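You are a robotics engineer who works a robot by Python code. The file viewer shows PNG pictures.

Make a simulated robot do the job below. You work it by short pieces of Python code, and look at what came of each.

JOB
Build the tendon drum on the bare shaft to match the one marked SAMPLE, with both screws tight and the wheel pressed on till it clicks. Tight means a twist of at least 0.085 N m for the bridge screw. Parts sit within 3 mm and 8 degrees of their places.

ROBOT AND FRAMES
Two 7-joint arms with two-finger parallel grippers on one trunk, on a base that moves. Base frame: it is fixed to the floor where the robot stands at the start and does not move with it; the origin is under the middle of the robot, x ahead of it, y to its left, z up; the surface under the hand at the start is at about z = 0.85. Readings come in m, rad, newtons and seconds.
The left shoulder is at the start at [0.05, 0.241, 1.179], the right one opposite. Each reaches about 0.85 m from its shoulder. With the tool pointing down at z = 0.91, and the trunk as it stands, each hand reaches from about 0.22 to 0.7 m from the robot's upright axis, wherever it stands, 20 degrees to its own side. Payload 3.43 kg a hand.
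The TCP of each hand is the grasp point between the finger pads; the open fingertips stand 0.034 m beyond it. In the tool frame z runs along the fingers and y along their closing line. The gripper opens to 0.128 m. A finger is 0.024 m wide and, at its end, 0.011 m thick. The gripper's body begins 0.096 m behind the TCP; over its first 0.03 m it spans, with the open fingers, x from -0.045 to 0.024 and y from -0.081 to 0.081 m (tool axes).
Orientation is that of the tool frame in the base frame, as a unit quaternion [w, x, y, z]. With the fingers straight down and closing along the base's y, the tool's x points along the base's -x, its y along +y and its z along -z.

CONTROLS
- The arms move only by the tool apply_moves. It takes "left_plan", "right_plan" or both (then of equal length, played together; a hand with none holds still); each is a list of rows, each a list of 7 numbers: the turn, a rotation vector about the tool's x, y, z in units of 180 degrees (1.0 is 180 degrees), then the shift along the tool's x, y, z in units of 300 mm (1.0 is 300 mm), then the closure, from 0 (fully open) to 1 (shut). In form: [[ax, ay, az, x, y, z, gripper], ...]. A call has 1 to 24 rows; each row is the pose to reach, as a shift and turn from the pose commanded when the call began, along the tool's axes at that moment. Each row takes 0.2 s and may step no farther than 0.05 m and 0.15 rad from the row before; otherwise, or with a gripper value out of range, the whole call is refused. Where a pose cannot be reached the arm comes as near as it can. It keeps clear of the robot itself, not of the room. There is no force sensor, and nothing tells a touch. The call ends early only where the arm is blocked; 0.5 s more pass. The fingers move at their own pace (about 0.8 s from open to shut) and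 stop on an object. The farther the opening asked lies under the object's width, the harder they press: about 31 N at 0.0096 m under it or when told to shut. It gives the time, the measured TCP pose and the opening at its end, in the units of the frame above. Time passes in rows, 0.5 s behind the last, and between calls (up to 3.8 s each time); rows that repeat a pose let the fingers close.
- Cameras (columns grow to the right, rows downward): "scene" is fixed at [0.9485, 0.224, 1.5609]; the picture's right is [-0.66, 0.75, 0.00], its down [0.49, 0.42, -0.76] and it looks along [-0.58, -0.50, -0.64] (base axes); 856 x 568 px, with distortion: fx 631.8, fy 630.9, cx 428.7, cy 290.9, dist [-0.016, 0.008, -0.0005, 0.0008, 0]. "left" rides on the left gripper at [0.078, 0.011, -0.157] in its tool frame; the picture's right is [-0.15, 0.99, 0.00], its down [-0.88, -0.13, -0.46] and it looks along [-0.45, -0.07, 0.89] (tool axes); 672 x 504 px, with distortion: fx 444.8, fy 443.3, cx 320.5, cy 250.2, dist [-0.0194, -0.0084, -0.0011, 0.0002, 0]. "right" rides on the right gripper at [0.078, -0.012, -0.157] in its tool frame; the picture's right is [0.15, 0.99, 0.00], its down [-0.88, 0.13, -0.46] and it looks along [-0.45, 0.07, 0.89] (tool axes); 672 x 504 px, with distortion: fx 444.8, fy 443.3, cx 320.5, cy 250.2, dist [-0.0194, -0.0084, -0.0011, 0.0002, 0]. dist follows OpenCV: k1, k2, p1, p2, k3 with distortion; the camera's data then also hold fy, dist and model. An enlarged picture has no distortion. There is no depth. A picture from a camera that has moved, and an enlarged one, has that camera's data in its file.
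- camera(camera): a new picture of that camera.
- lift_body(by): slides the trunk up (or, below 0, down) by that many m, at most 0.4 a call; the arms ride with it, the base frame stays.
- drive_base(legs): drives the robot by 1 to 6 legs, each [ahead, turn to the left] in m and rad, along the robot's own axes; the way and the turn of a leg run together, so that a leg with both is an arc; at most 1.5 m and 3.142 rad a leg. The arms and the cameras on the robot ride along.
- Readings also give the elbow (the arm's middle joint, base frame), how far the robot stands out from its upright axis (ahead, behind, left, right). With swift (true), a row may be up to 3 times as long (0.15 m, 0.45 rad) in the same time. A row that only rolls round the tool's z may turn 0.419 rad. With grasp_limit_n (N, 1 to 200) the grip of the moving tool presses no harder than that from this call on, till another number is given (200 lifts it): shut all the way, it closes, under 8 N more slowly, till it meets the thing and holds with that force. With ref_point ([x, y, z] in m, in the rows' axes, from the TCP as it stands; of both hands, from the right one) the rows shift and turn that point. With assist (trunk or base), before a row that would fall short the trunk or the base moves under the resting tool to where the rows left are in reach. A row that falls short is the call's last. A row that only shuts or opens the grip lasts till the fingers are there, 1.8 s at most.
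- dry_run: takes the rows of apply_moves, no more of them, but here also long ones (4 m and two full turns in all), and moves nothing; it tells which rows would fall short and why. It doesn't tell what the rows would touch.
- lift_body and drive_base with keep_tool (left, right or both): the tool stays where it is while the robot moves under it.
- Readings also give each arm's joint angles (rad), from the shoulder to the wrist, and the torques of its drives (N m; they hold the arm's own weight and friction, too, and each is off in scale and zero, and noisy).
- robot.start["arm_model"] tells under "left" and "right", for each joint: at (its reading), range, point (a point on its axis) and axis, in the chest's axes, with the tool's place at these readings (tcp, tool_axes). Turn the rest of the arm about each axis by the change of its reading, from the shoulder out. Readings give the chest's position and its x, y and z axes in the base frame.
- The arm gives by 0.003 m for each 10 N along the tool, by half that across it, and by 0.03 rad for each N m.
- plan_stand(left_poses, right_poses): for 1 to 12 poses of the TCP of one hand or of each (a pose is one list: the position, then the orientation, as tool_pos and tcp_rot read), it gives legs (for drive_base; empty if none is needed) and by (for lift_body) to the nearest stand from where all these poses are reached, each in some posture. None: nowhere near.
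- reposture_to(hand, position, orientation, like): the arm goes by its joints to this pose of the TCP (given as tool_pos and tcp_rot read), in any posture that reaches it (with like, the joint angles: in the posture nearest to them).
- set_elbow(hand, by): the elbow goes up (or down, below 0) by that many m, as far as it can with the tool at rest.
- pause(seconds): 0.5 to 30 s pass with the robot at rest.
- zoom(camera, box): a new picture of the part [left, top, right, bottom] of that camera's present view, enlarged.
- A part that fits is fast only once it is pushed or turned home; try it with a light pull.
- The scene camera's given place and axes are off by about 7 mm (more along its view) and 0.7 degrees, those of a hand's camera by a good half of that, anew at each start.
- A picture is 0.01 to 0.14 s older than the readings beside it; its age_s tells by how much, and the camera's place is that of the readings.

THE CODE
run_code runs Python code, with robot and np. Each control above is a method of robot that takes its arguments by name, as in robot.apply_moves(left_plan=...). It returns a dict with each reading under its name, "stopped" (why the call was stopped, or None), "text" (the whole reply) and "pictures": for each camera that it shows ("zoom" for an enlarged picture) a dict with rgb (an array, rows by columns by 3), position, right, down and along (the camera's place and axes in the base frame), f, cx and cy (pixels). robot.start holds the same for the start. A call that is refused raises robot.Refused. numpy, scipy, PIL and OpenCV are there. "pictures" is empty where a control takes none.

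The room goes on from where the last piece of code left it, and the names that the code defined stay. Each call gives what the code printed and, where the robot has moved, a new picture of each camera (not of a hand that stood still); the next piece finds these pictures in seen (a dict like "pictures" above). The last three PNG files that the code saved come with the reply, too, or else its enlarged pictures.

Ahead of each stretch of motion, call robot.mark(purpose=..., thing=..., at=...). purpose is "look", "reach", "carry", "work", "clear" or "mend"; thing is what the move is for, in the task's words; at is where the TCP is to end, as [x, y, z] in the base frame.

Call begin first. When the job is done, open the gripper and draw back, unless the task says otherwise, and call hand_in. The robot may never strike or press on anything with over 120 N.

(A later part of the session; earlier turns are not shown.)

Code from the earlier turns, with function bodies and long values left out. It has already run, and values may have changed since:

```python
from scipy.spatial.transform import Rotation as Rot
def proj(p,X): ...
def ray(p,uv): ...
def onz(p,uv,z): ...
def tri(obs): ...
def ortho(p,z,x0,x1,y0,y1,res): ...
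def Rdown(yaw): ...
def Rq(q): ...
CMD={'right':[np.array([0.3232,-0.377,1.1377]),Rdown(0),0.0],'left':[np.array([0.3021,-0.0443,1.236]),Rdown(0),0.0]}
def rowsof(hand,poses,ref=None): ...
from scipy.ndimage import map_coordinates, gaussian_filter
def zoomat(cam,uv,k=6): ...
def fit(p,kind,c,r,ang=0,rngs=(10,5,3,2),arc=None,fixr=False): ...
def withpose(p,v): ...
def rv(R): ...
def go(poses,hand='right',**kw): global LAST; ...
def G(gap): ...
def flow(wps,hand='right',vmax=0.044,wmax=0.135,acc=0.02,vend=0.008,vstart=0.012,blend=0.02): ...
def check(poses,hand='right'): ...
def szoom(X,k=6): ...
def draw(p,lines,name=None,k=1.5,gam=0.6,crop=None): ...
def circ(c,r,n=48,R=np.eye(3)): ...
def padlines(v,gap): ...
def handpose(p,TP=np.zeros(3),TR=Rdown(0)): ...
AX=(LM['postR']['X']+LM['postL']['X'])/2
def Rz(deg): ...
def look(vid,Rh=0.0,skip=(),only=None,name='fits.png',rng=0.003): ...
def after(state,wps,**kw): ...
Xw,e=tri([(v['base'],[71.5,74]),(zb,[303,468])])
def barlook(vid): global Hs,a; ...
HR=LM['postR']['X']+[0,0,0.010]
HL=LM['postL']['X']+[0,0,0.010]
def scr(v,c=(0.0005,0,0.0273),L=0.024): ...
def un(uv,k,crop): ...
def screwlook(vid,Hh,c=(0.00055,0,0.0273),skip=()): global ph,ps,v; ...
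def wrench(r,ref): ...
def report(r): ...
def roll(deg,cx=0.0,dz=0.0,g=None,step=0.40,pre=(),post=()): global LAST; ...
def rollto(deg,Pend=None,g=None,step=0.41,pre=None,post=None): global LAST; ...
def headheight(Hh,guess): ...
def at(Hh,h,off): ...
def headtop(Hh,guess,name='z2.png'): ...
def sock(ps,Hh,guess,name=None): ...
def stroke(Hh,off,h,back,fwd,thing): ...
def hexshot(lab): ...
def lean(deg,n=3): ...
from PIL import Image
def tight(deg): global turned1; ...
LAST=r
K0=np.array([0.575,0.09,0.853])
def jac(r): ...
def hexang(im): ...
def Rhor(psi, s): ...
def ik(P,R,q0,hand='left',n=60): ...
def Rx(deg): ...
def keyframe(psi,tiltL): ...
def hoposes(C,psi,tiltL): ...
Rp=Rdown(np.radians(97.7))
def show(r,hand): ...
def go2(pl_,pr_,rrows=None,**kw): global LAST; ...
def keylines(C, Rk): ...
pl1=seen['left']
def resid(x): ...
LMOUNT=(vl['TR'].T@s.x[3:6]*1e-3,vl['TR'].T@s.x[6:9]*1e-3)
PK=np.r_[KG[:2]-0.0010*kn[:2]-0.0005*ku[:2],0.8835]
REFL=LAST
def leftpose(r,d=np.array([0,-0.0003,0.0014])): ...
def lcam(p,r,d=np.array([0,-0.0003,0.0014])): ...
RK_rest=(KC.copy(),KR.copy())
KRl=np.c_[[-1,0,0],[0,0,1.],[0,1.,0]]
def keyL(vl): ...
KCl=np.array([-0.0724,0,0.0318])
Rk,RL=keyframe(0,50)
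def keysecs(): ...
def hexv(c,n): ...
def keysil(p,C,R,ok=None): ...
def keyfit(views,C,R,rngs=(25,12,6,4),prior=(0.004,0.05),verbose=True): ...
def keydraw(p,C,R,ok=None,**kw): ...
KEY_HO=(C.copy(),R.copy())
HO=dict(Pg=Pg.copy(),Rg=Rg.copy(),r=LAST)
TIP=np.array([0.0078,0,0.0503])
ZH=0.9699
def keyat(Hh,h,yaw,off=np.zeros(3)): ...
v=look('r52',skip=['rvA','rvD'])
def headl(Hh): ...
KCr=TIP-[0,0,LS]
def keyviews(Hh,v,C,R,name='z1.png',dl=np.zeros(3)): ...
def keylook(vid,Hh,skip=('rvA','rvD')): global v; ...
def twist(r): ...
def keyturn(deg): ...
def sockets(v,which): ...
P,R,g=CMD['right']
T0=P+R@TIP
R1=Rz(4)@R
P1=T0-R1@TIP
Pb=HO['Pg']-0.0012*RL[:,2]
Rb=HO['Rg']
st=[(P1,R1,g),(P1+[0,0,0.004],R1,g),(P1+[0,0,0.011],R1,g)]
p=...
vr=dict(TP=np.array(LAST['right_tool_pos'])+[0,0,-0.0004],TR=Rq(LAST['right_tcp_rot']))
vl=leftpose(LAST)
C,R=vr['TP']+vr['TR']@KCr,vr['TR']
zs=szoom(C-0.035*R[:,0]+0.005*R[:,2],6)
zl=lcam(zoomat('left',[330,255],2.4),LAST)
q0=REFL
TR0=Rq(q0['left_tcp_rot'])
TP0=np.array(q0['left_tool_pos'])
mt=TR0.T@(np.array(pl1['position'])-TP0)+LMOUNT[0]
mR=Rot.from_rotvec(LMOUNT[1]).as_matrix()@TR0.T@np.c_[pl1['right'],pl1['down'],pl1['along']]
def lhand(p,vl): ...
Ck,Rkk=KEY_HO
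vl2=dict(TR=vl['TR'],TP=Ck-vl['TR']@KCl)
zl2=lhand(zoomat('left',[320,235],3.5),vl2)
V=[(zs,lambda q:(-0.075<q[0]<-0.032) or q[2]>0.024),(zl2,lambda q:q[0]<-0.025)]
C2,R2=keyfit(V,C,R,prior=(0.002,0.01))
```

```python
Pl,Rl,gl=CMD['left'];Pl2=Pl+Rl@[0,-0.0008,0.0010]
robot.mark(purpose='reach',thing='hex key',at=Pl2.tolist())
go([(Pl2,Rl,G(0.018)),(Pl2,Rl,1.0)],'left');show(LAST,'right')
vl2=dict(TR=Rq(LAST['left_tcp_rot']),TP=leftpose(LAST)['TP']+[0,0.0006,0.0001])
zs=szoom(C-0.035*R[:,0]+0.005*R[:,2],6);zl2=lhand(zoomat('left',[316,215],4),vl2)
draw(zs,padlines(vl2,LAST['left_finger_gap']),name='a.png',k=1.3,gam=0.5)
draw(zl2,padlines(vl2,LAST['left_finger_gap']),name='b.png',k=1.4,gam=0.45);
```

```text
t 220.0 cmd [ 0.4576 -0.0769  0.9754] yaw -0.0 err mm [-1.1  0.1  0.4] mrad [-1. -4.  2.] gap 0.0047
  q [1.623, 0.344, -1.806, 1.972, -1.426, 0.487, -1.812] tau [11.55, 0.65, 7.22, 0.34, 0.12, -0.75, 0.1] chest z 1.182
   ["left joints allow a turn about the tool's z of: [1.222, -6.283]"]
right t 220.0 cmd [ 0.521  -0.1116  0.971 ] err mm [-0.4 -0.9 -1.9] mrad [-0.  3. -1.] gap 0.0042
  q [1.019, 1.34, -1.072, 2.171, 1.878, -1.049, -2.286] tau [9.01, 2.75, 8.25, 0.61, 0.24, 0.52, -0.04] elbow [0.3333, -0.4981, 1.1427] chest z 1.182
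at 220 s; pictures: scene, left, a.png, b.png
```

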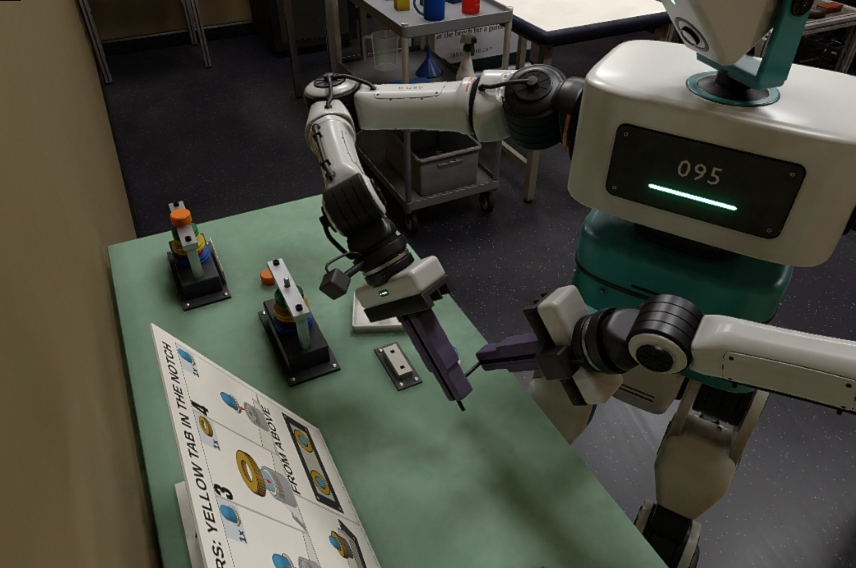

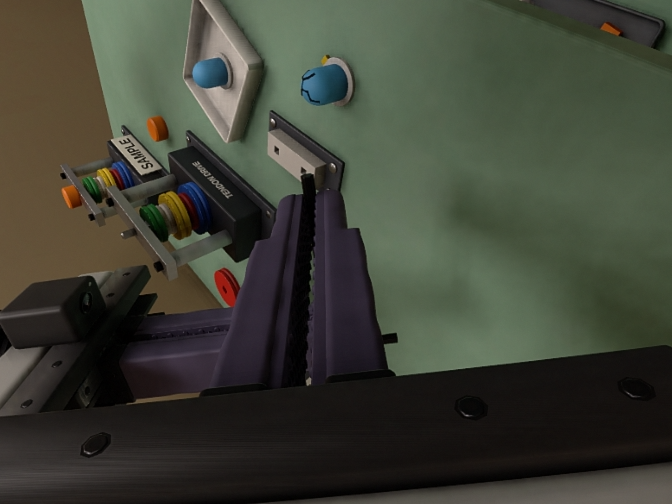

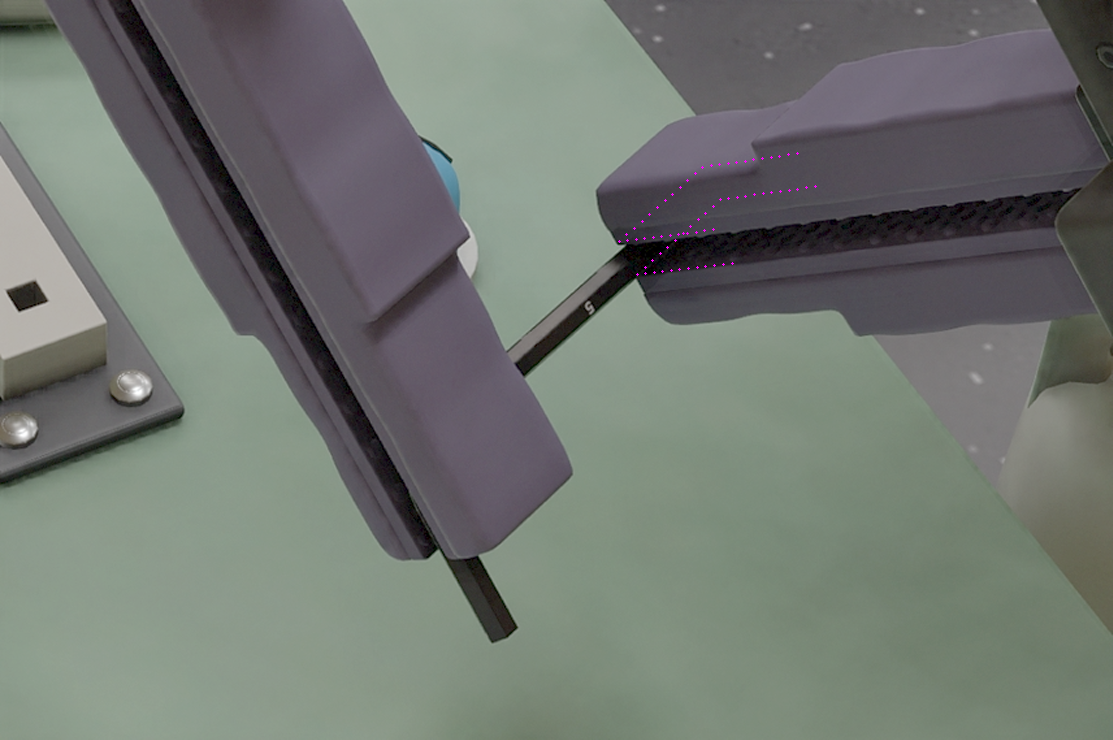

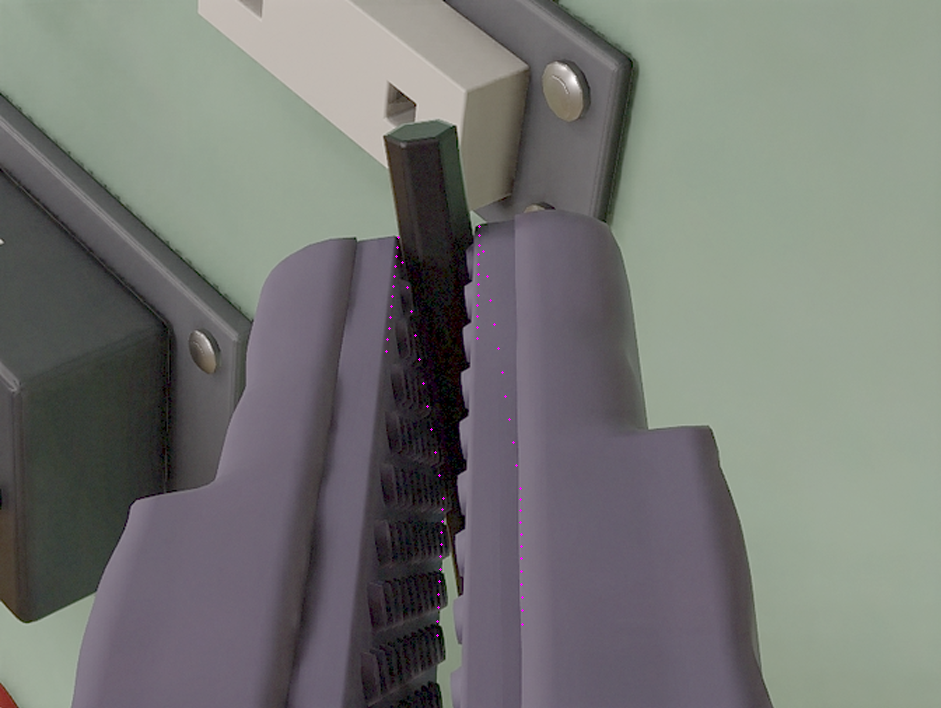

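```python
z1=lhand(zoomat('left',[78,192],6),vl2);z2=lhand(zoomat('left',[157,128],6),vl2);z3=lhand(zoomat('left',[135,230],6),vl2)
SIDE=(z1,z2,z3)
def crop(p,uv,w,k,gam=0.55):
    u=np.array(uv,int);return draw(p,[],k=k,gam=gam,crop=(u[0]-w,u[1]-w,u[0]+w,u[1]+w))
Image.fromarray(np.hstack([crop(z1,(320,262),150,2),crop(z2,(336,252),100,3)])).save('a.png')
draw(z3,[],'b.png',k=1.5,gam=0.55)
SX=np.array([0.547,-0.68,0.975]);zS=szoom(SX);zW=szoom(np.r_[Xw[:2],0.86]);print(Xw,AX)
Image.fromarray(np.hstack([crop(zS,proj(zS,SX)[0],110,3),crop(zW,proj(zW,np.r_[Xw[:2],0.86])[0],110,3)])).save('c.png')
```

```text
[ 0.4691 -0.5588  0.8652] [ 0.5382 -0.4049  0.9539]
at 220 s; pictures: a.png, b.png, c.png
```

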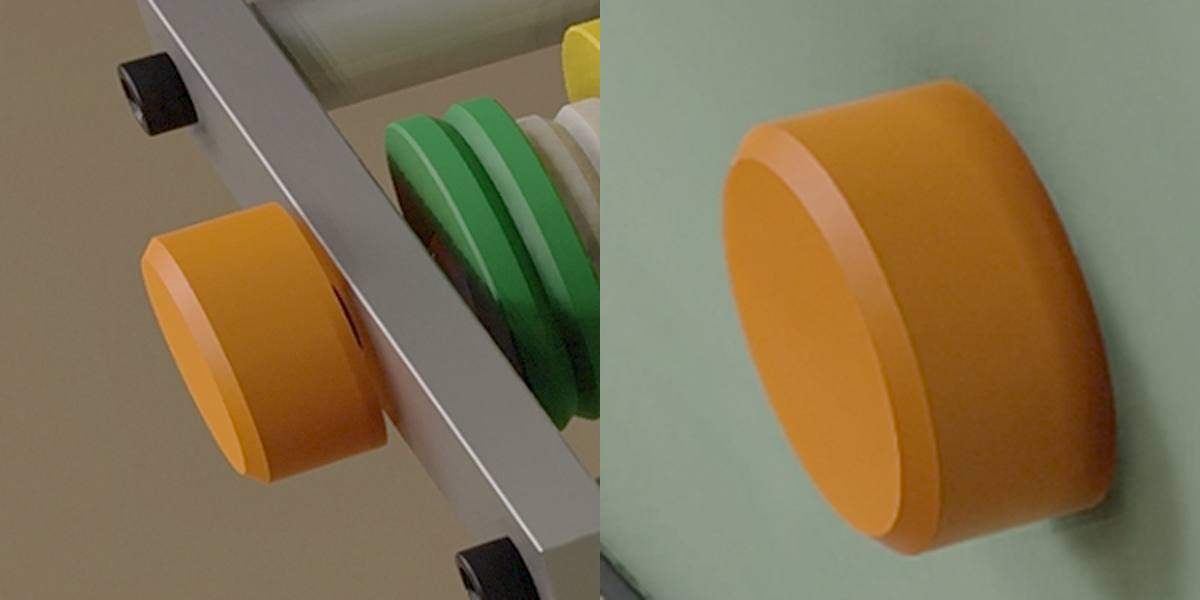

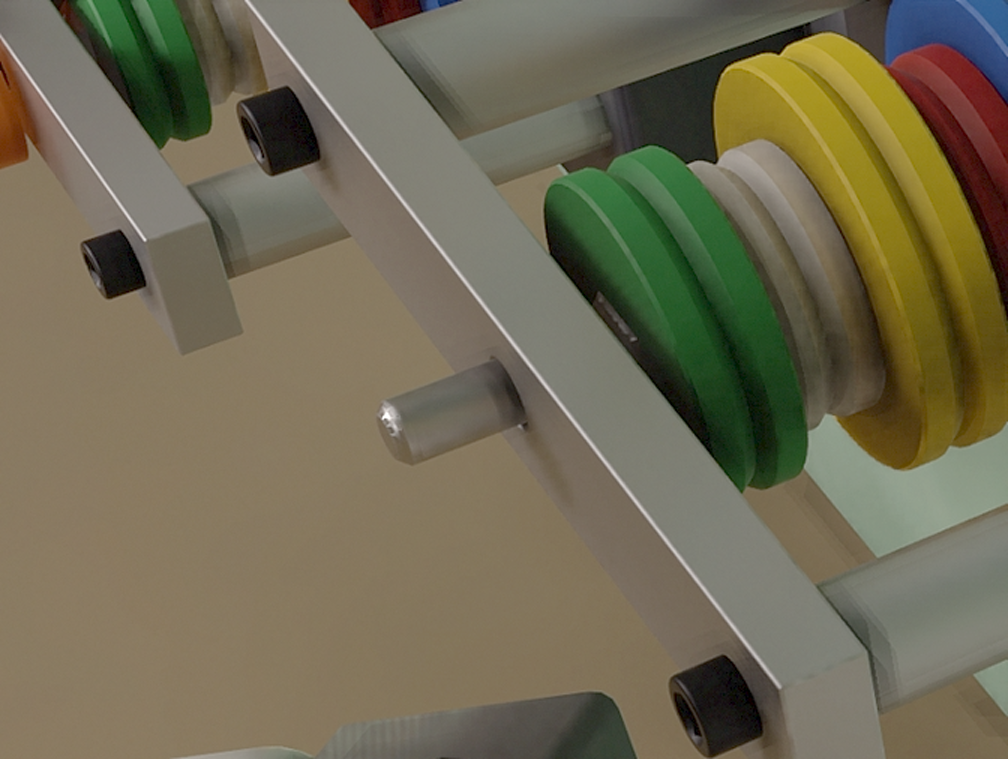

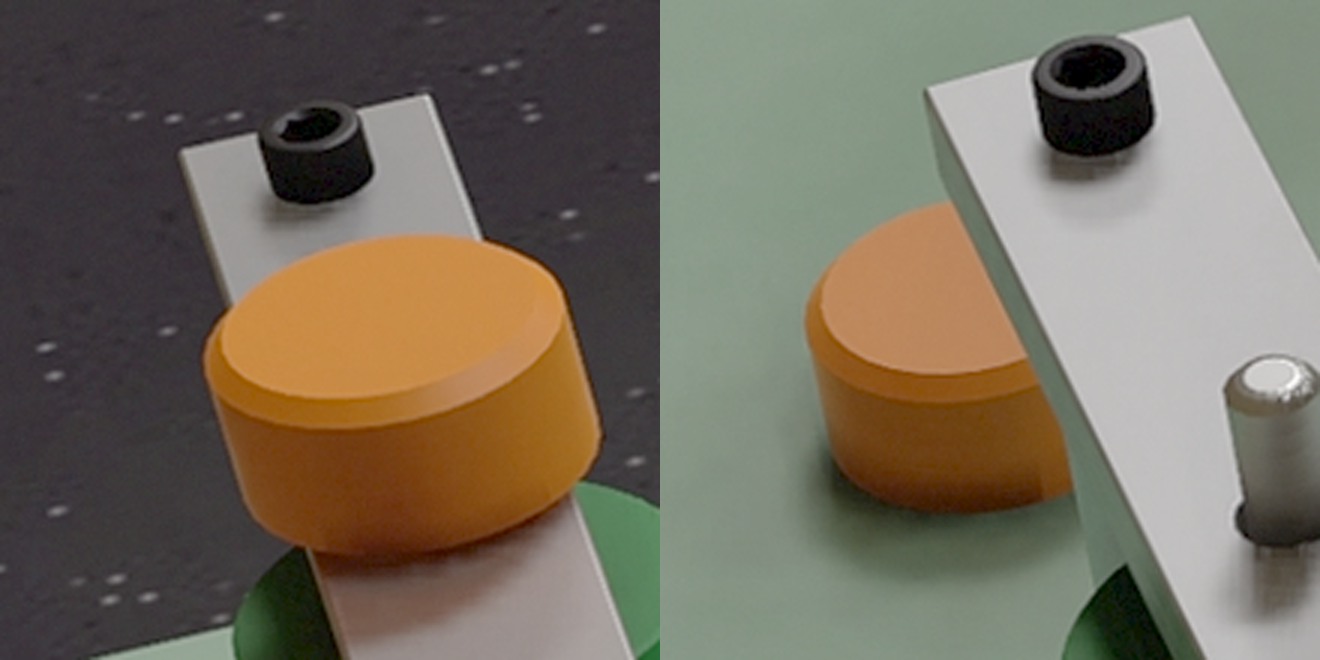

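```python
def ringfit(p,c,r,rngs=(8,4,2),**kw):
    f=fit(p,'c',np.array(c),r,rngs=rngs,**kw);return f
def wheelheight(ax,zguess,name,near=None):
    d=np.array([np.cos(np.radians(67.3)),np.sin(np.radians(67.3)),0]);z=szoom(np.r_[ax[:2],0.975],6);F=[]
    for s,uv in zip((-1,1),near or (None,None)):
        c=np.r_[ax[:2],ZH]+s*0.058*d if uv is None else onz(z,uv,ZH)
        F.append(ringfit(z,c,0.0032,rngs=(4,3,2),fixr=True))
    mid=(F[0]['c']+F[1]['c'])/2
    f=ringfit(z,np.r_[mid[:2],zguess],0.0145,rngs=(6,4,2,2))
    D=ray(z,f['uv'])[0];t=(mid[:2]-z['position'][:2])@D[:2]/(D[:2]@D[:2]);X=z['position']+t*D
    print('screws',F[0]['c'],F[1]['c'],'apart',np.linalg.norm(F[0]['c']-F[1]['c']).round(4),'wheel top',X,'off axis',np.round((X-mid)[:2]*1000,2),'r',round(f['r']*1000,2),'med',round(f['med'],2))
    u=proj(z,np.r_[mid[:2],0.972])[0].astype(int)
    draw(z,[circ(q['c'],q['r'],36) for q in F+[f]],name,k=4,gam=0.55,crop=(u[0]-120,u[1]-130,u[0]+120,u[1]+150))
    return X,z
u0=proj(zS,SX)[0].astype(int);print(u0)
draw(zS,[],'b.png',k=1.4)
print(onz(zS,u0-110+np.array([311,123])/3,ZH))
```

```text
[425 282]
[ 0.5243 -0.7221  0.9699]
at 220 s; pictures: b.png
```

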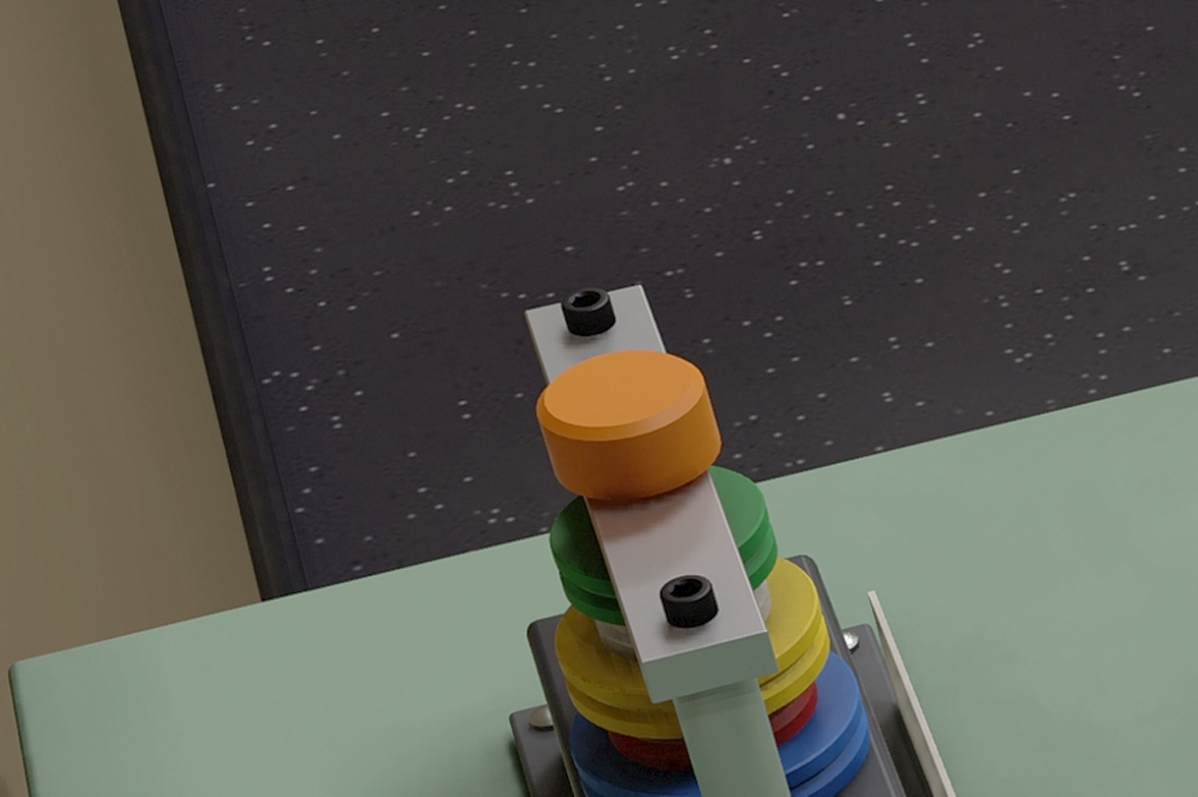

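```python
sa=onz(zS,np.array([586,299])/1.4,ZH);sb=onz(zS,np.array([686,589])/1.4,ZH);SA=(sa+sb)/2;print(sa,sb,SA,np.linalg.norm(sa-sb))
D=ray(zS,np.array([625,389])/1.4)[0];t=(SA[:2]-zS['position'][:2])@D[:2]/(D[:2]@D[:2]);zg=(zS['position']+t*D)[2];print(zg)
XS,z=wheelheight(SA,zg,'a.png')
def wheell(c,H=0.018):
    return [circ(c,0.0145,40),circ(c-[0,0,0.002],0.016,40),circ(c-[0,0,H],0.016,40)]
u=proj(z,XS)[0].astype(int);a=draw(z,wheell(XS),k=3,gam=0.55,crop=(u[0]-100,u[1]-70,u[0]+100,u[1]+130))
Wc=np.r_[Xw[:2],0.868];f=ringfit(z2,Wc,0.0145)
u=proj(zW,Wc)[0].astype(int);b=draw(zW,wheell(Wc),k=3,gam=0.55,crop=(u[0]-100,u[1]-70,u[0]+100,u[1]+130))
Image.fromarray(np.hstack([a,b])).save('b.png')
```

```text
[ 0.5245 -0.7219  0.9699] [ 0.5696 -0.6147  0.9699] [ 0.547  -0.6683  0.9699] 0.11622548913931499
0.981348753246854
screws [ 0.5242 -0.7215  0.9699] [ 0.5681 -0.6154  0.9699] apart 0.1148 wheel top [ 0.5471 -0.6689  0.9819] off axis [ 0.97 -0.43] r 14.01 med 0.11
at 220 s; pictures: a.png, b.png
```

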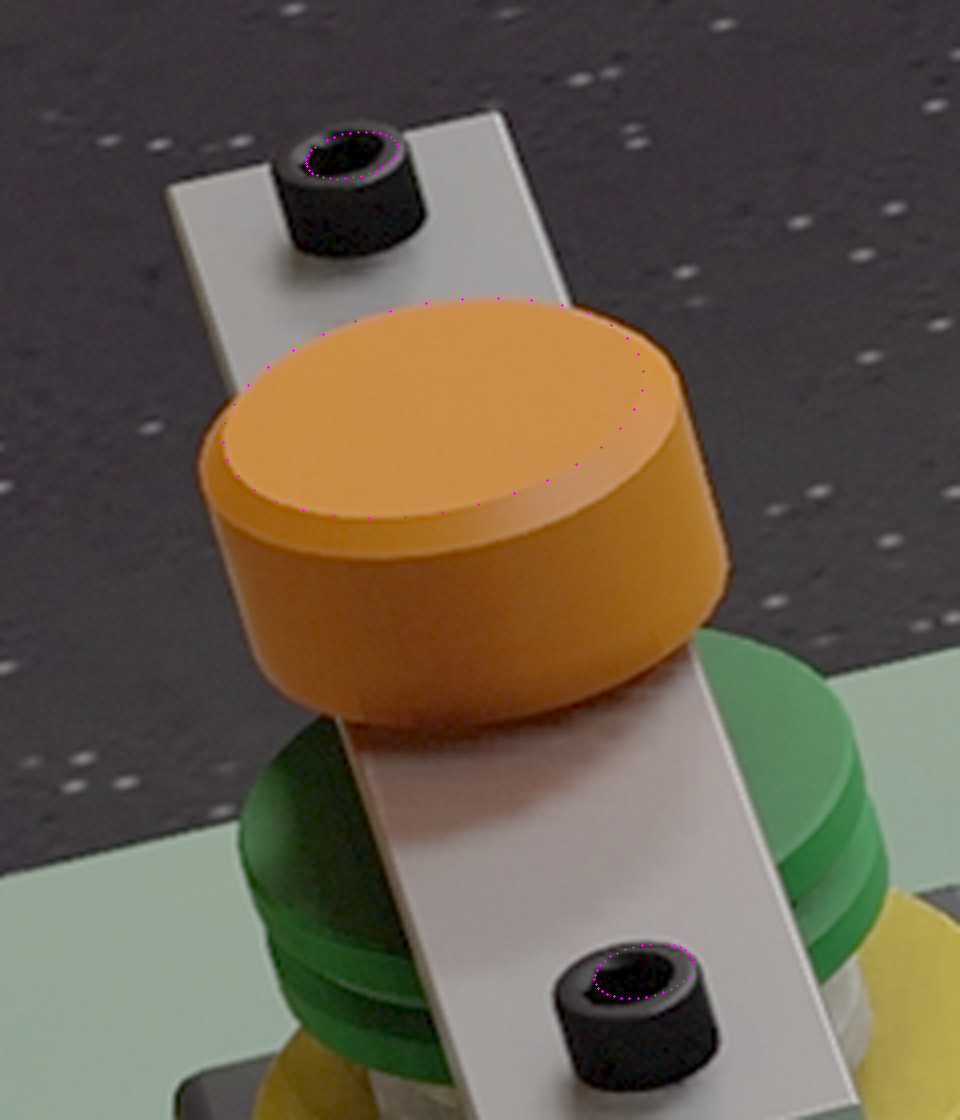

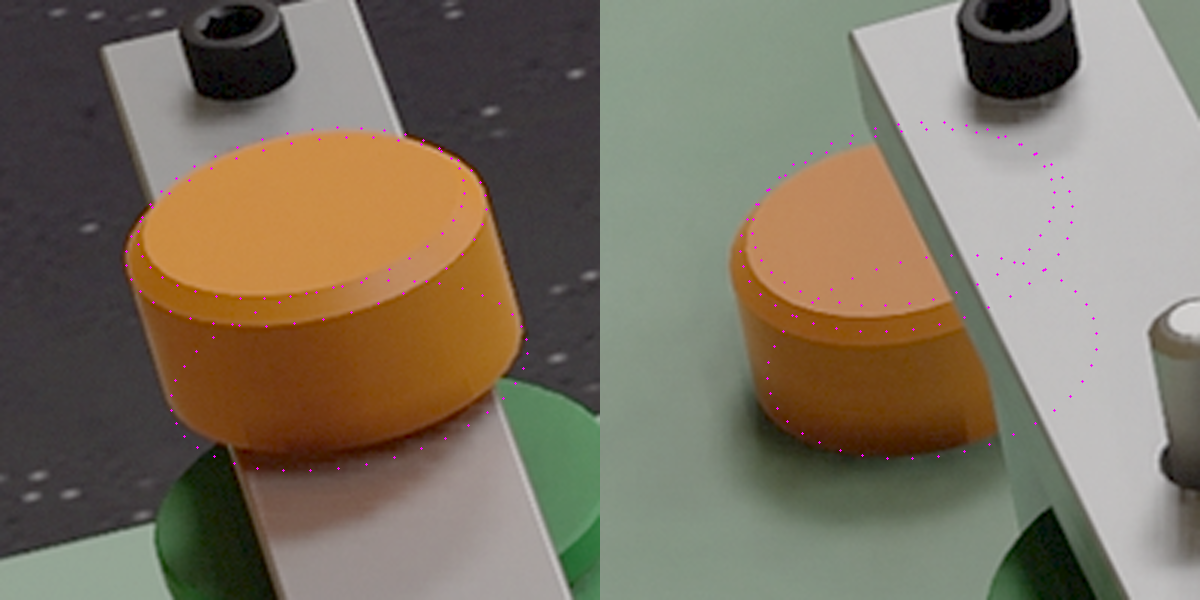

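```python
ZW=0.9816
Pr,Rr,_=CMD['right'];Rw=Rdown(np.radians(67.3));WG=np.array([0.4692,-0.5587,0.8872])
robot.mark(purpose='clear',thing='hex key',at=(Pr-0.035*Rr[:,2]).tolist())
go([(Pr,Rr,G(0.022))])
pR=flow([(Pr-0.05*Rr[:,2],Rr,G(0.028)),(np.array([0.495,-0.30,1.06]),Rx(15)@Rdown(np.radians(140)),G(0.04)),(np.array([0.472,-0.53,1.05]),Rdown(np.radians(78)),G(0.048)),(np.r_[WG[:2],0.98],Rw,G(0.048)),(WG,Rw,G(0.048))],blend=0.025,vend=0.006)
PKb=PK+[0,0,0.0002]
pL=[tuple(CMD['left'])]*2+flow([(PK+[-0.005,-0.005,0.075],Rz(-15)@Rp,1.0),(PKb+[0,0,0.02],Rp,1.0),(PKb,Rp,1.0)],'left',blend=0.015,vend=0.003)
m=max(len(pL),len(pR));print(len(pL),len(pR))
t=robot.dry_run(left_plan=rowsof('left',pL+[pL[-1]]*(m-len(pL))),right_plan=rowsof('right',pR+[pR[-1]]*(m-len(pR))))['text'];print(t)
print('right fingertips',[np.round(P+R[:,2]*0.034,3) for P,R,g in pR][::2])
print('key corner/tip',[(np.round(P+R@KCl,3),np.round((P+R@(KCl+[0,0.033,0]))[2],3)) for P,R,g in pL][2::2])
if 'every row' in t and 'short' not in t and m<=24:
    robot.mark(purpose='carry',thing='hex key back to its place',at=PKb.tolist())
    go2(pL,pR)
```

```text
t 221.0 cmd [ 0.521  -0.1116  0.971 ] yaw -179.5 err mm [-0.4 -0.9 -1.8] mrad [-0.  3. -1.] gap 0.0223
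  q [1.019, 1.34, -1.072, 2.171, 1.878, -1.049, -2.286] tau [8.71, 3.03, 7.76, 0.9, 0.24, 0.58, -0.03] chest z 1.182
   ["right joints allow a turn about the tool's z of: [5.236, -0.698]"]
20 22
every row is in reach
right fingertips [array([ 0.521, -0.097,  0.954]), array([ 0.518, -0.145,  0.989]), array([ 0.51 , -0.2  ,  1.003]), array([ 0.501, -0.256,  1.018]), array([ 0.493, -0.312,  1.026]), array([ 0.488, -0.37 ,  1.023]), array([ 0.483, -0.428,  1.02 ]), array([ 0.477, -0.487,  1.018]), array([ 0.471, -0.538,  0.996]), array([ 0.469, -0.559,  0.913]), array([ 0.469, -0.559,  0.859])]
key corner/tip [(array([ 0.533, -0.096,  0.953]), np.float64(0.928)), (array([ 0.55 , -0.061,  0.943]), np.float64(0.921)), (array([ 0.565, -0.02 ,  0.934]), np.float64(0.915)), (array([0.576, 0.019, 0.927]), np.float64(0.913)), (array([0.583, 0.057, 0.924]), np.float64(0.914)), (array([0.587, 0.092, 0.923]), np.float64(0.918)), (array([0.589, 0.123, 0.925]), np.float64(0.924)), (array([0.58 , 0.136, 0.89 ]), np.float64(0.89)), (array([0.575, 0.137, 0.855]), np.float64(0.855))]
left t 225.9 cmd [0.585  0.0654 0.8837] err mm [-2.6 -1.6  0.1] mrad [ 2. -4.  3.] gap 0.0047
  q [1.819, -0.016, -2.131, 1.349, -1.166, 1.1, -0.412] tau [12.42, 0.83, 4.49, -1.56, -0.07, -0.06, 0.1] elbow [0.4267, 0.2867, 1.2486] chest z 1.1823
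right t 225.9 cmd [ 0.4692 -0.5587  0.8872] err mm [-0.6 -1.2 -0.5] mrad [2. 1. 5.] gap 0.0472
  q [0.974, 1.904, -1.37, 1.689, 1.726, -1.185, -1.234] tau [2.27, 5.78, 7.26, -0.63, -0.09, 0.08, -0.04] elbow [0.1921, -0.5239, 1.2346] chest z 1.1823
["left joints allow a turn about the tool's z of: [2.618, -3.665]", "right joints allow a turn about the tool's z of: [4.189, -1.745]"]
at 226 s; pictures: scene, right, left
```

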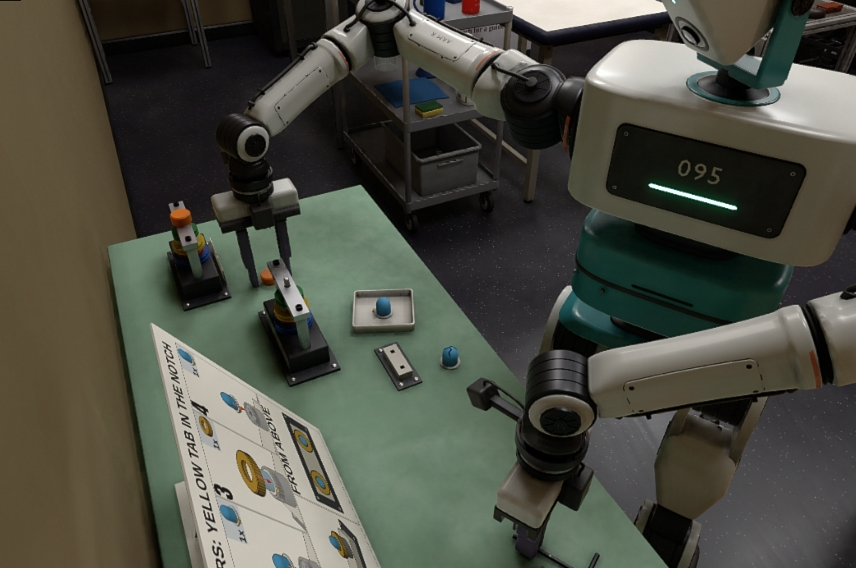

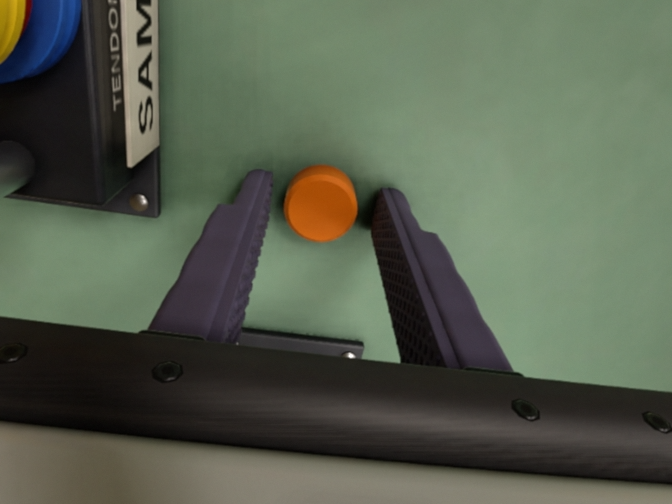

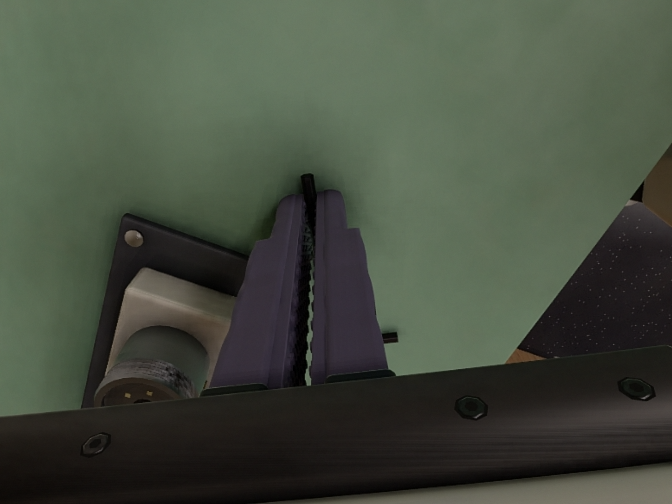

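```python
Pl,Rl,_=CMD['left'];P1=Pl+[0,0,-0.0009];PARK=np.array([0.47,0.17,1.08])
st=[(P1,Rl,1.0),(P1,Rl,G(0.016))]
old=CMD['left'];CMD['left']=list(st[-1]);p=st+flow([(P1+[0,0,0.07],Rl,G(0.02)),(PARK,Rl,G(0.10))],'left',blend=0.025);CMD['left']=old
print(len(p),check(p,'left'))
robot.mark(purpose='clear',thing='hex key',at=PARK.tolist())
go(p,'left');show(LAST,'right')
zs=szoom(K0,5);keydraw(zs,*RK_rest,name='a.png',k=1.2,gam=0.55)
vr=dict(TP=np.array(LAST['right_tool_pos'])+[0,0,-0.0004],TR=Rq(LAST['right_tcp_rot']))
ph=handpose(zoomat('right',[321,204],5),vr['TP'],vr['TR'])
c0=onz(ph,np.array(ph['rgb'].shape[1::-1])/2+[0,12],0.866)
f=ringfit(ph,c0,0.014,rngs=(15,8,4,2));print('wheel in tool',np.round(vr['TR'].T@(f['c']-vr['TP'])*1000,2),f['r'],f['med'],f['c'])
def wheell(c,H=0.016,R=np.eye(3)):
    return [circ(c,0.014,40,R),circ(c-R[:,2]*0.002,0.016,40,R),circ(c-R[:,2]*H,0.016,40,R)]
draw(ph,wheell(f['c']),'b.png',k=1.3)
```

```text
11 every row is in reach
t 229.0 cmd [0.47 0.17 1.08] yaw 97.7 err mm [-2.   0.2  0.5] mrad [-6. -0.  3.] gap 0.1003
  q [2.306, 0.497, -1.97, 1.932, -0.97, 1.363, -0.367] tau [10.57, -0.48, 5.29, -3.37, 0.01, 0.05, -0.02] chest z 1.1828
   ["left joints allow a turn about the tool's z of: [2.793, -3.84]"]
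right t 229.0 cmd [ 0.4692 -0.5587  0.8872] err mm [-0.6 -1.2 -0.7] mrad [2. 1. 5.] gap 0.0472
  q [0.974, 1.904, -1.372, 1.689, 1.726, -1.183, -1.234] tau [2.93, 5.64, 7.81, -1.09, -0.03, 0.02, -0.04] elbow [0.1906, -0.5266, 1.2315] chest z 1.1828
wheel in tool [ 2.62 -1.16 20.1 ] 0.015211752009322746 0.622764317892972 [ 0.4687 -0.5627  0.866 ]
at 229 s; pictures: scene, left, a.png, b.png
```

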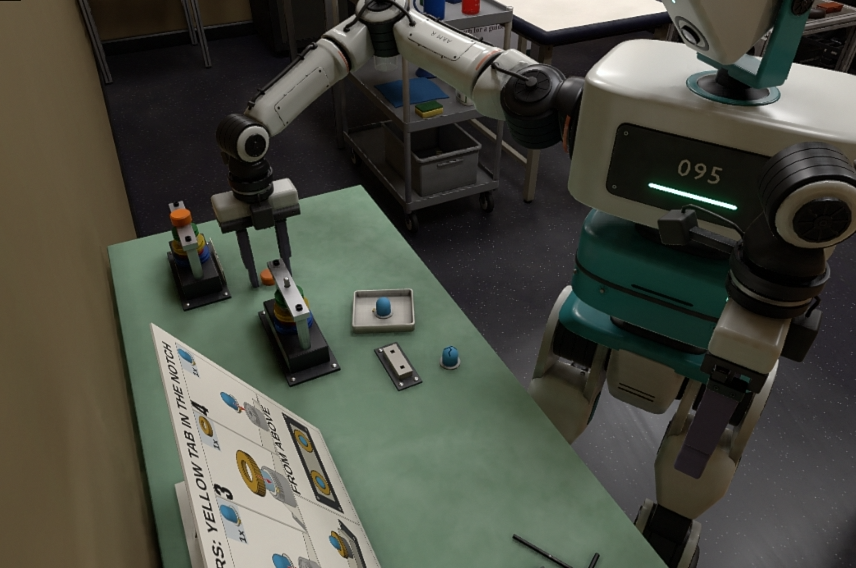

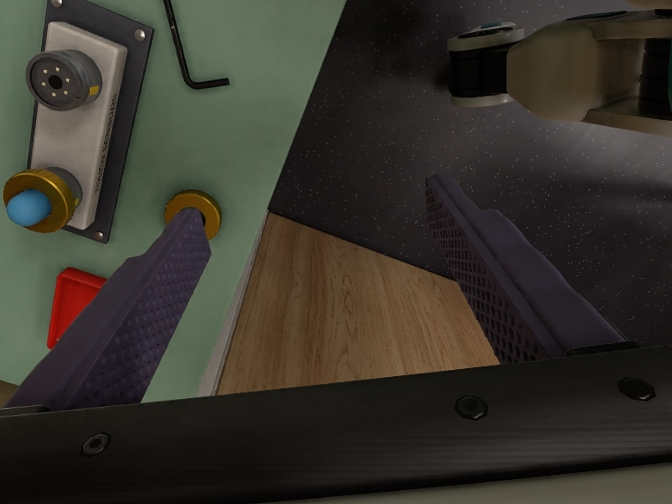

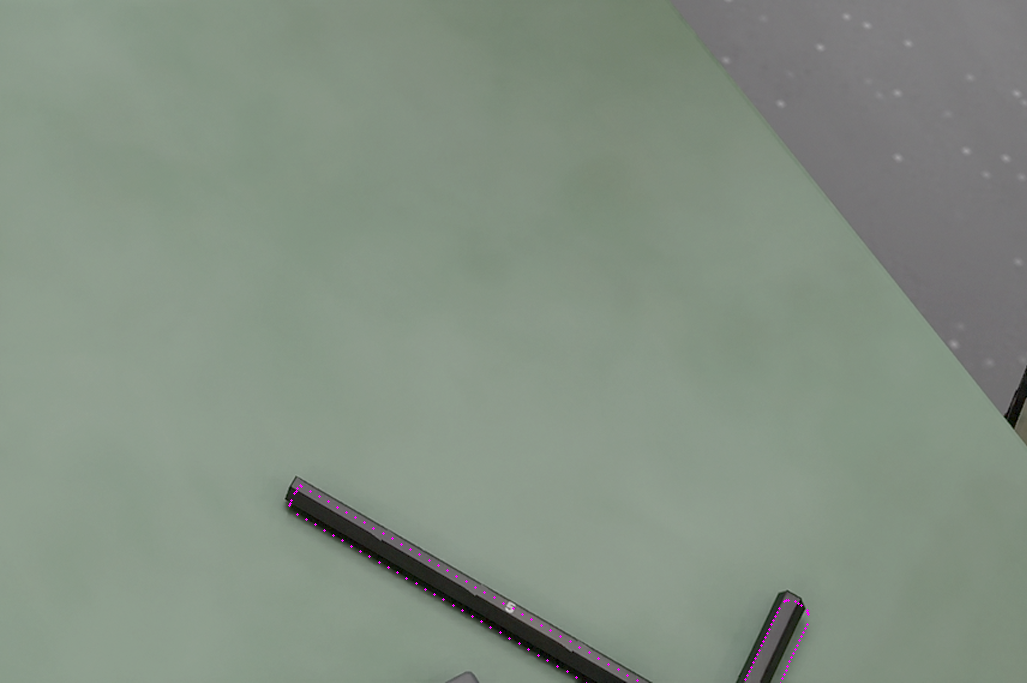

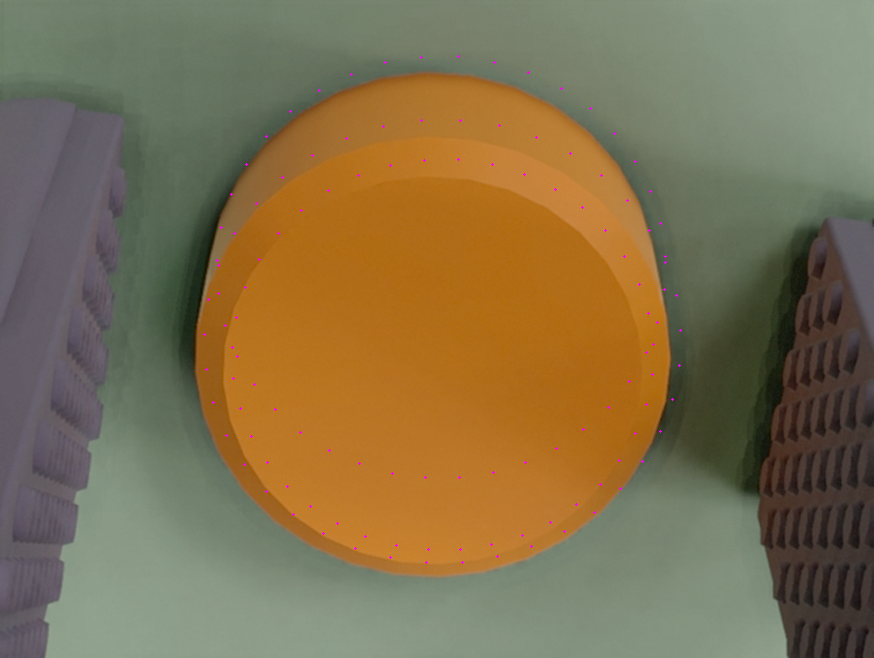

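```python
f=ringfit(ph,onz(ph,np.array([432,366])/1.3,0.866),0.014,rngs=(5,3,2));wt=vr['TR'].T@(f['c']-vr['TP'])
print('wheel in tool',np.round(wt*1000,2),f['r'],f['med'],f['c'])
draw(ph,wheell(f['c']),'b.png',k=1.3)
if f['med']<0.5 and abs(f['r']-0.014)<0.0004:
    P,R,g=CMD['right'];Rg_=Rot.from_rotvec(-rv(vr['TR']@R.T)*[1,1,0]).as_matrix()@R
    P1=P+R@[wt[0],wt[1],0]
    robot.mark(purpose='reach',thing='wheel',at=P1.tolist())
    go([(P1,Rg_,G(0.040)),(P1,Rg_,1.0)])
    ph=handpose(zoomat('right',[324,205],5))
    zt=-(np.array(LAST['right_tool_pos'])[2]-0.0004-0.866)
    f=ringfit(ph,[0,0,zt],0.014,rngs=(8,4,2));print('in hand',np.round(Rdown(0).T@f['c']*1000,2),f['r'],f['med'])
    draw(ph,wheell(f['c']),'c.png',k=1.3)
```

```text
wheel in tool [ 1.4  -1.67 20.1 ] 0.013932402262180567 0.09321391872516759 [ 0.4696 -0.5618  0.866 ]
t 229.8 cmd [ 0.4702 -0.5606  0.8872] yaw 67.3 err mm [-0.2  0.4 -0.5] mrad [3. 2. 5.] gap 0.0301
  q [0.974, 1.901, -1.372, 1.682, 1.728, -1.183, -1.239] tau [2.18, 5.85, 7.71, -0.94, -0.01, 0.04, -0.02] chest z 1.1828
   ["right joints allow a turn about the tool's z of: [4.189, -1.745]"]
in hand [-0.29 -0.11 20.3 ] 0.013939122615724286 0.11366558430921579
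at 230 s; pictures: scene, right, b.png, c.png
```

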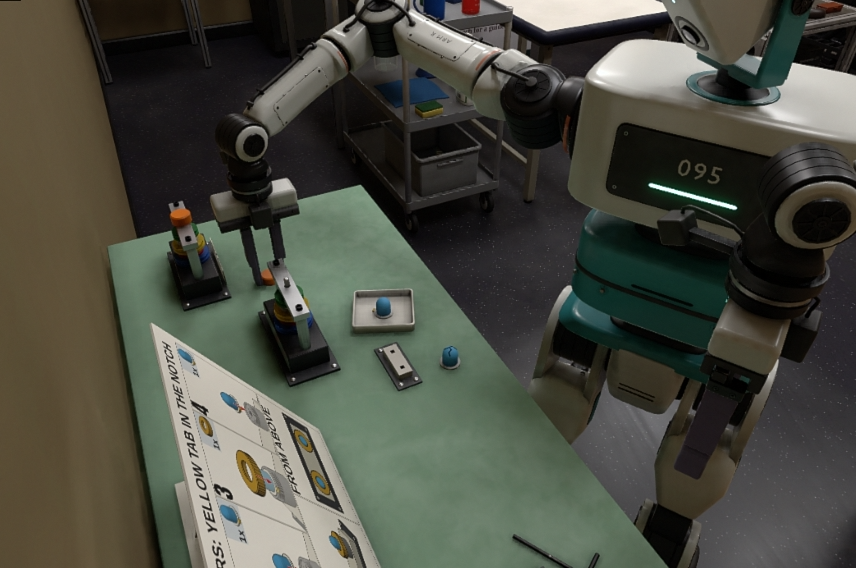

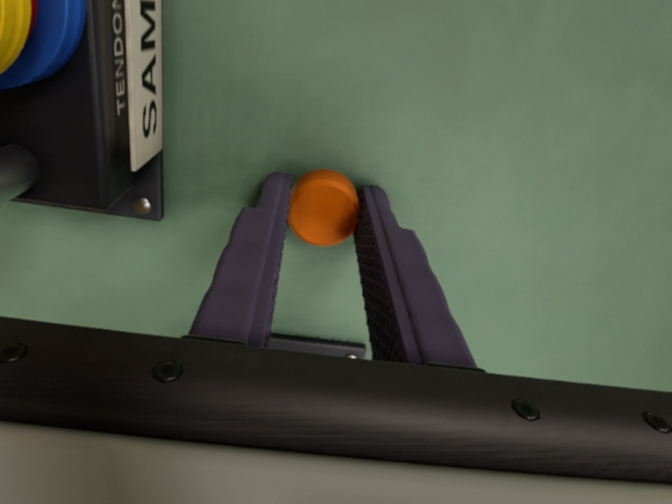

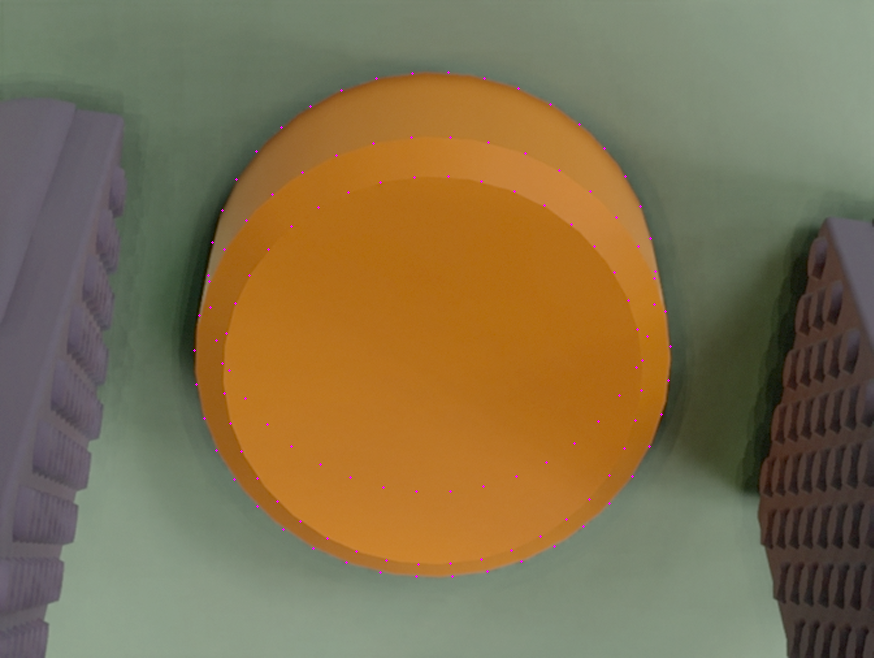

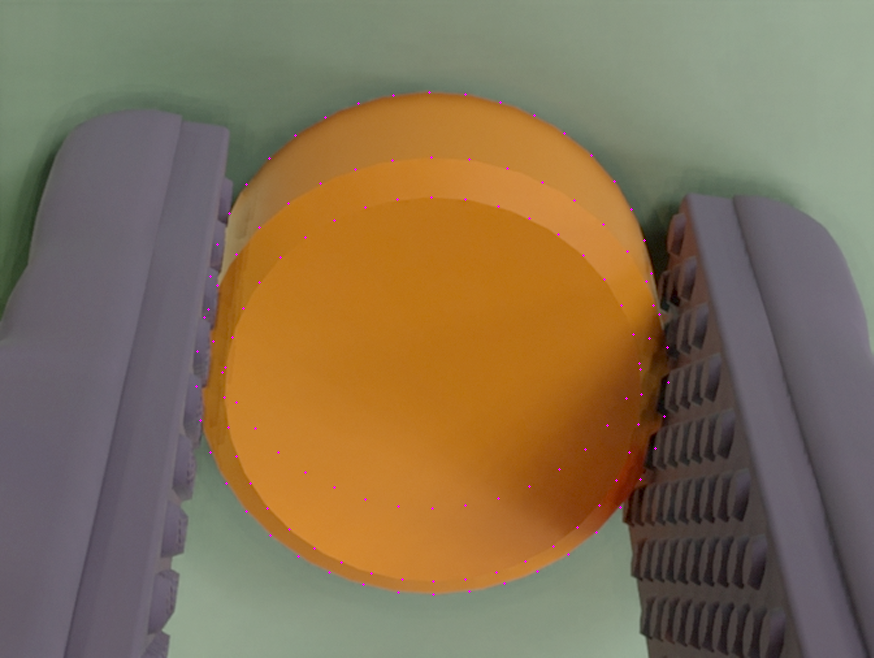

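```python
WT=np.array([-0.0004,-0.0001,0.0206]);ZS=0.978
P,R,g=CMD['right']
Ph=np.r_[AX[:2],ZS+0.003+0.016]-R@WT-np.array([0.0001,0.0,-0.0005])
p=flow([(P+[0.004,0.01,0.12],R,g),(np.r_[0.5,-0.49,1.045],R,g),(Ph+[0,0,0.027],R,g),(Ph,R,g)],blend=0.014,vstart=0.008,vend=0.004,vmax=0.04)
print(len(p),check(p),[np.round(P_+R_@(WT+[0,0,0.016]),3) for P_,R_,g_ in p])
robot.mark(purpose='carry',thing='wheel',at=Ph.tolist())
go(p);REFW=LAST
def wheellook(vid,skip=(),refit=True):
    global v,WT,Wtop
    v=look(vid,Rh=0.017,skip=list(skip))
    ph=withpose(zoomat('right',[324,205],5),v);c=v['TP']+v['TR']@WT
    zs=szoom(np.r_[AX[:2],0.978])
    f=ringfit(ph,c,0.014,rngs=(6,4,2),fixr=True);f2=ringfit(zs,c,0.014,rngs=(4,3,2),fixr=True)
    X,miss=tri([(ph,f['uv']),(zs,f2['uv'])]);Wtop=X
    print('top by two views',X,'miss',np.round(np.array(miss)*1000,2),'med',round(f['med'],2),round(f2['med'],2),'in tool',np.round(v['TR'].T@(X-v['TP'])*1000,2))
    print('off axis mm',np.round((X-AX)[:2]*1000,2),'top over sample height mm',round((X[2]-ZW)*1000,2),'wrench',wrench(LAST,REFW))
    u=proj(zs,np.r_[AX[:2],0.982])[0].astype(int)
    a=draw(zs,wheell(X)+[circ(np.r_[AX[:2],ZS-0.001],0.004,16)],k=2.5,gam=0.55,crop=(u[0]-130,u[1]-130,u[0]+130,u[1]+122))
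    b=draw(ph,wheell(X),k=1.25,gam=0.55,crop=(84,0,588,504))
    Image.fromarray(np.hstack([a,b])).save('z1.png')
wheellook('r59')
```

```text
11 every row is in reach [array([ 0.471, -0.56 ,  0.859]), array([ 0.472, -0.557,  0.885]), array([ 0.473, -0.554,  0.923]), array([ 0.474, -0.551,  0.961]), array([ 0.484, -0.527,  0.985]), array([ 0.497, -0.497,  1.004]), array([ 0.512, -0.462,  1.008]), array([ 0.528, -0.428,  1.008]), array([ 0.538, -0.406,  1.001]), array([ 0.538, -0.405,  0.986]), array([ 0.538, -0.405,  0.982])]
t 232.4 cmd [ 0.5378 -0.4052  1.0181] yaw 67.3 err mm [-2.4  1.1  0.1] mrad [-1. -3.  6.] gap 0.0301
  q [0.99, 1.614, -0.777, 1.908, 1.663, -1.763, -0.696] tau [6.23, 4.62, 7.9, -0.65, -0.07, 0.08, -0.06] chest z 1.1825
   ["right joints allow a turn about the tool's z of: [3.665, -2.269]"]
r59 n 4 TCP [ 0.5363 -0.404   1.0176] -cmd mm [-1.49  1.17 -0.54] tilt mrad [-0.9 -1.4  3.9] bad {}
top by two views [ 0.5367 -0.4039  0.9974] miss [0.19 0.19] med 0.25 0.16 in tool [-0.24 -0.3  20.19]
off axis mm [-1.45  0.94] top over sample height mm 15.77 wrench [0. 0. 0. 0. 0. 0.]
at 232 s; pictures: scene, right, fits.png, z1.png
```

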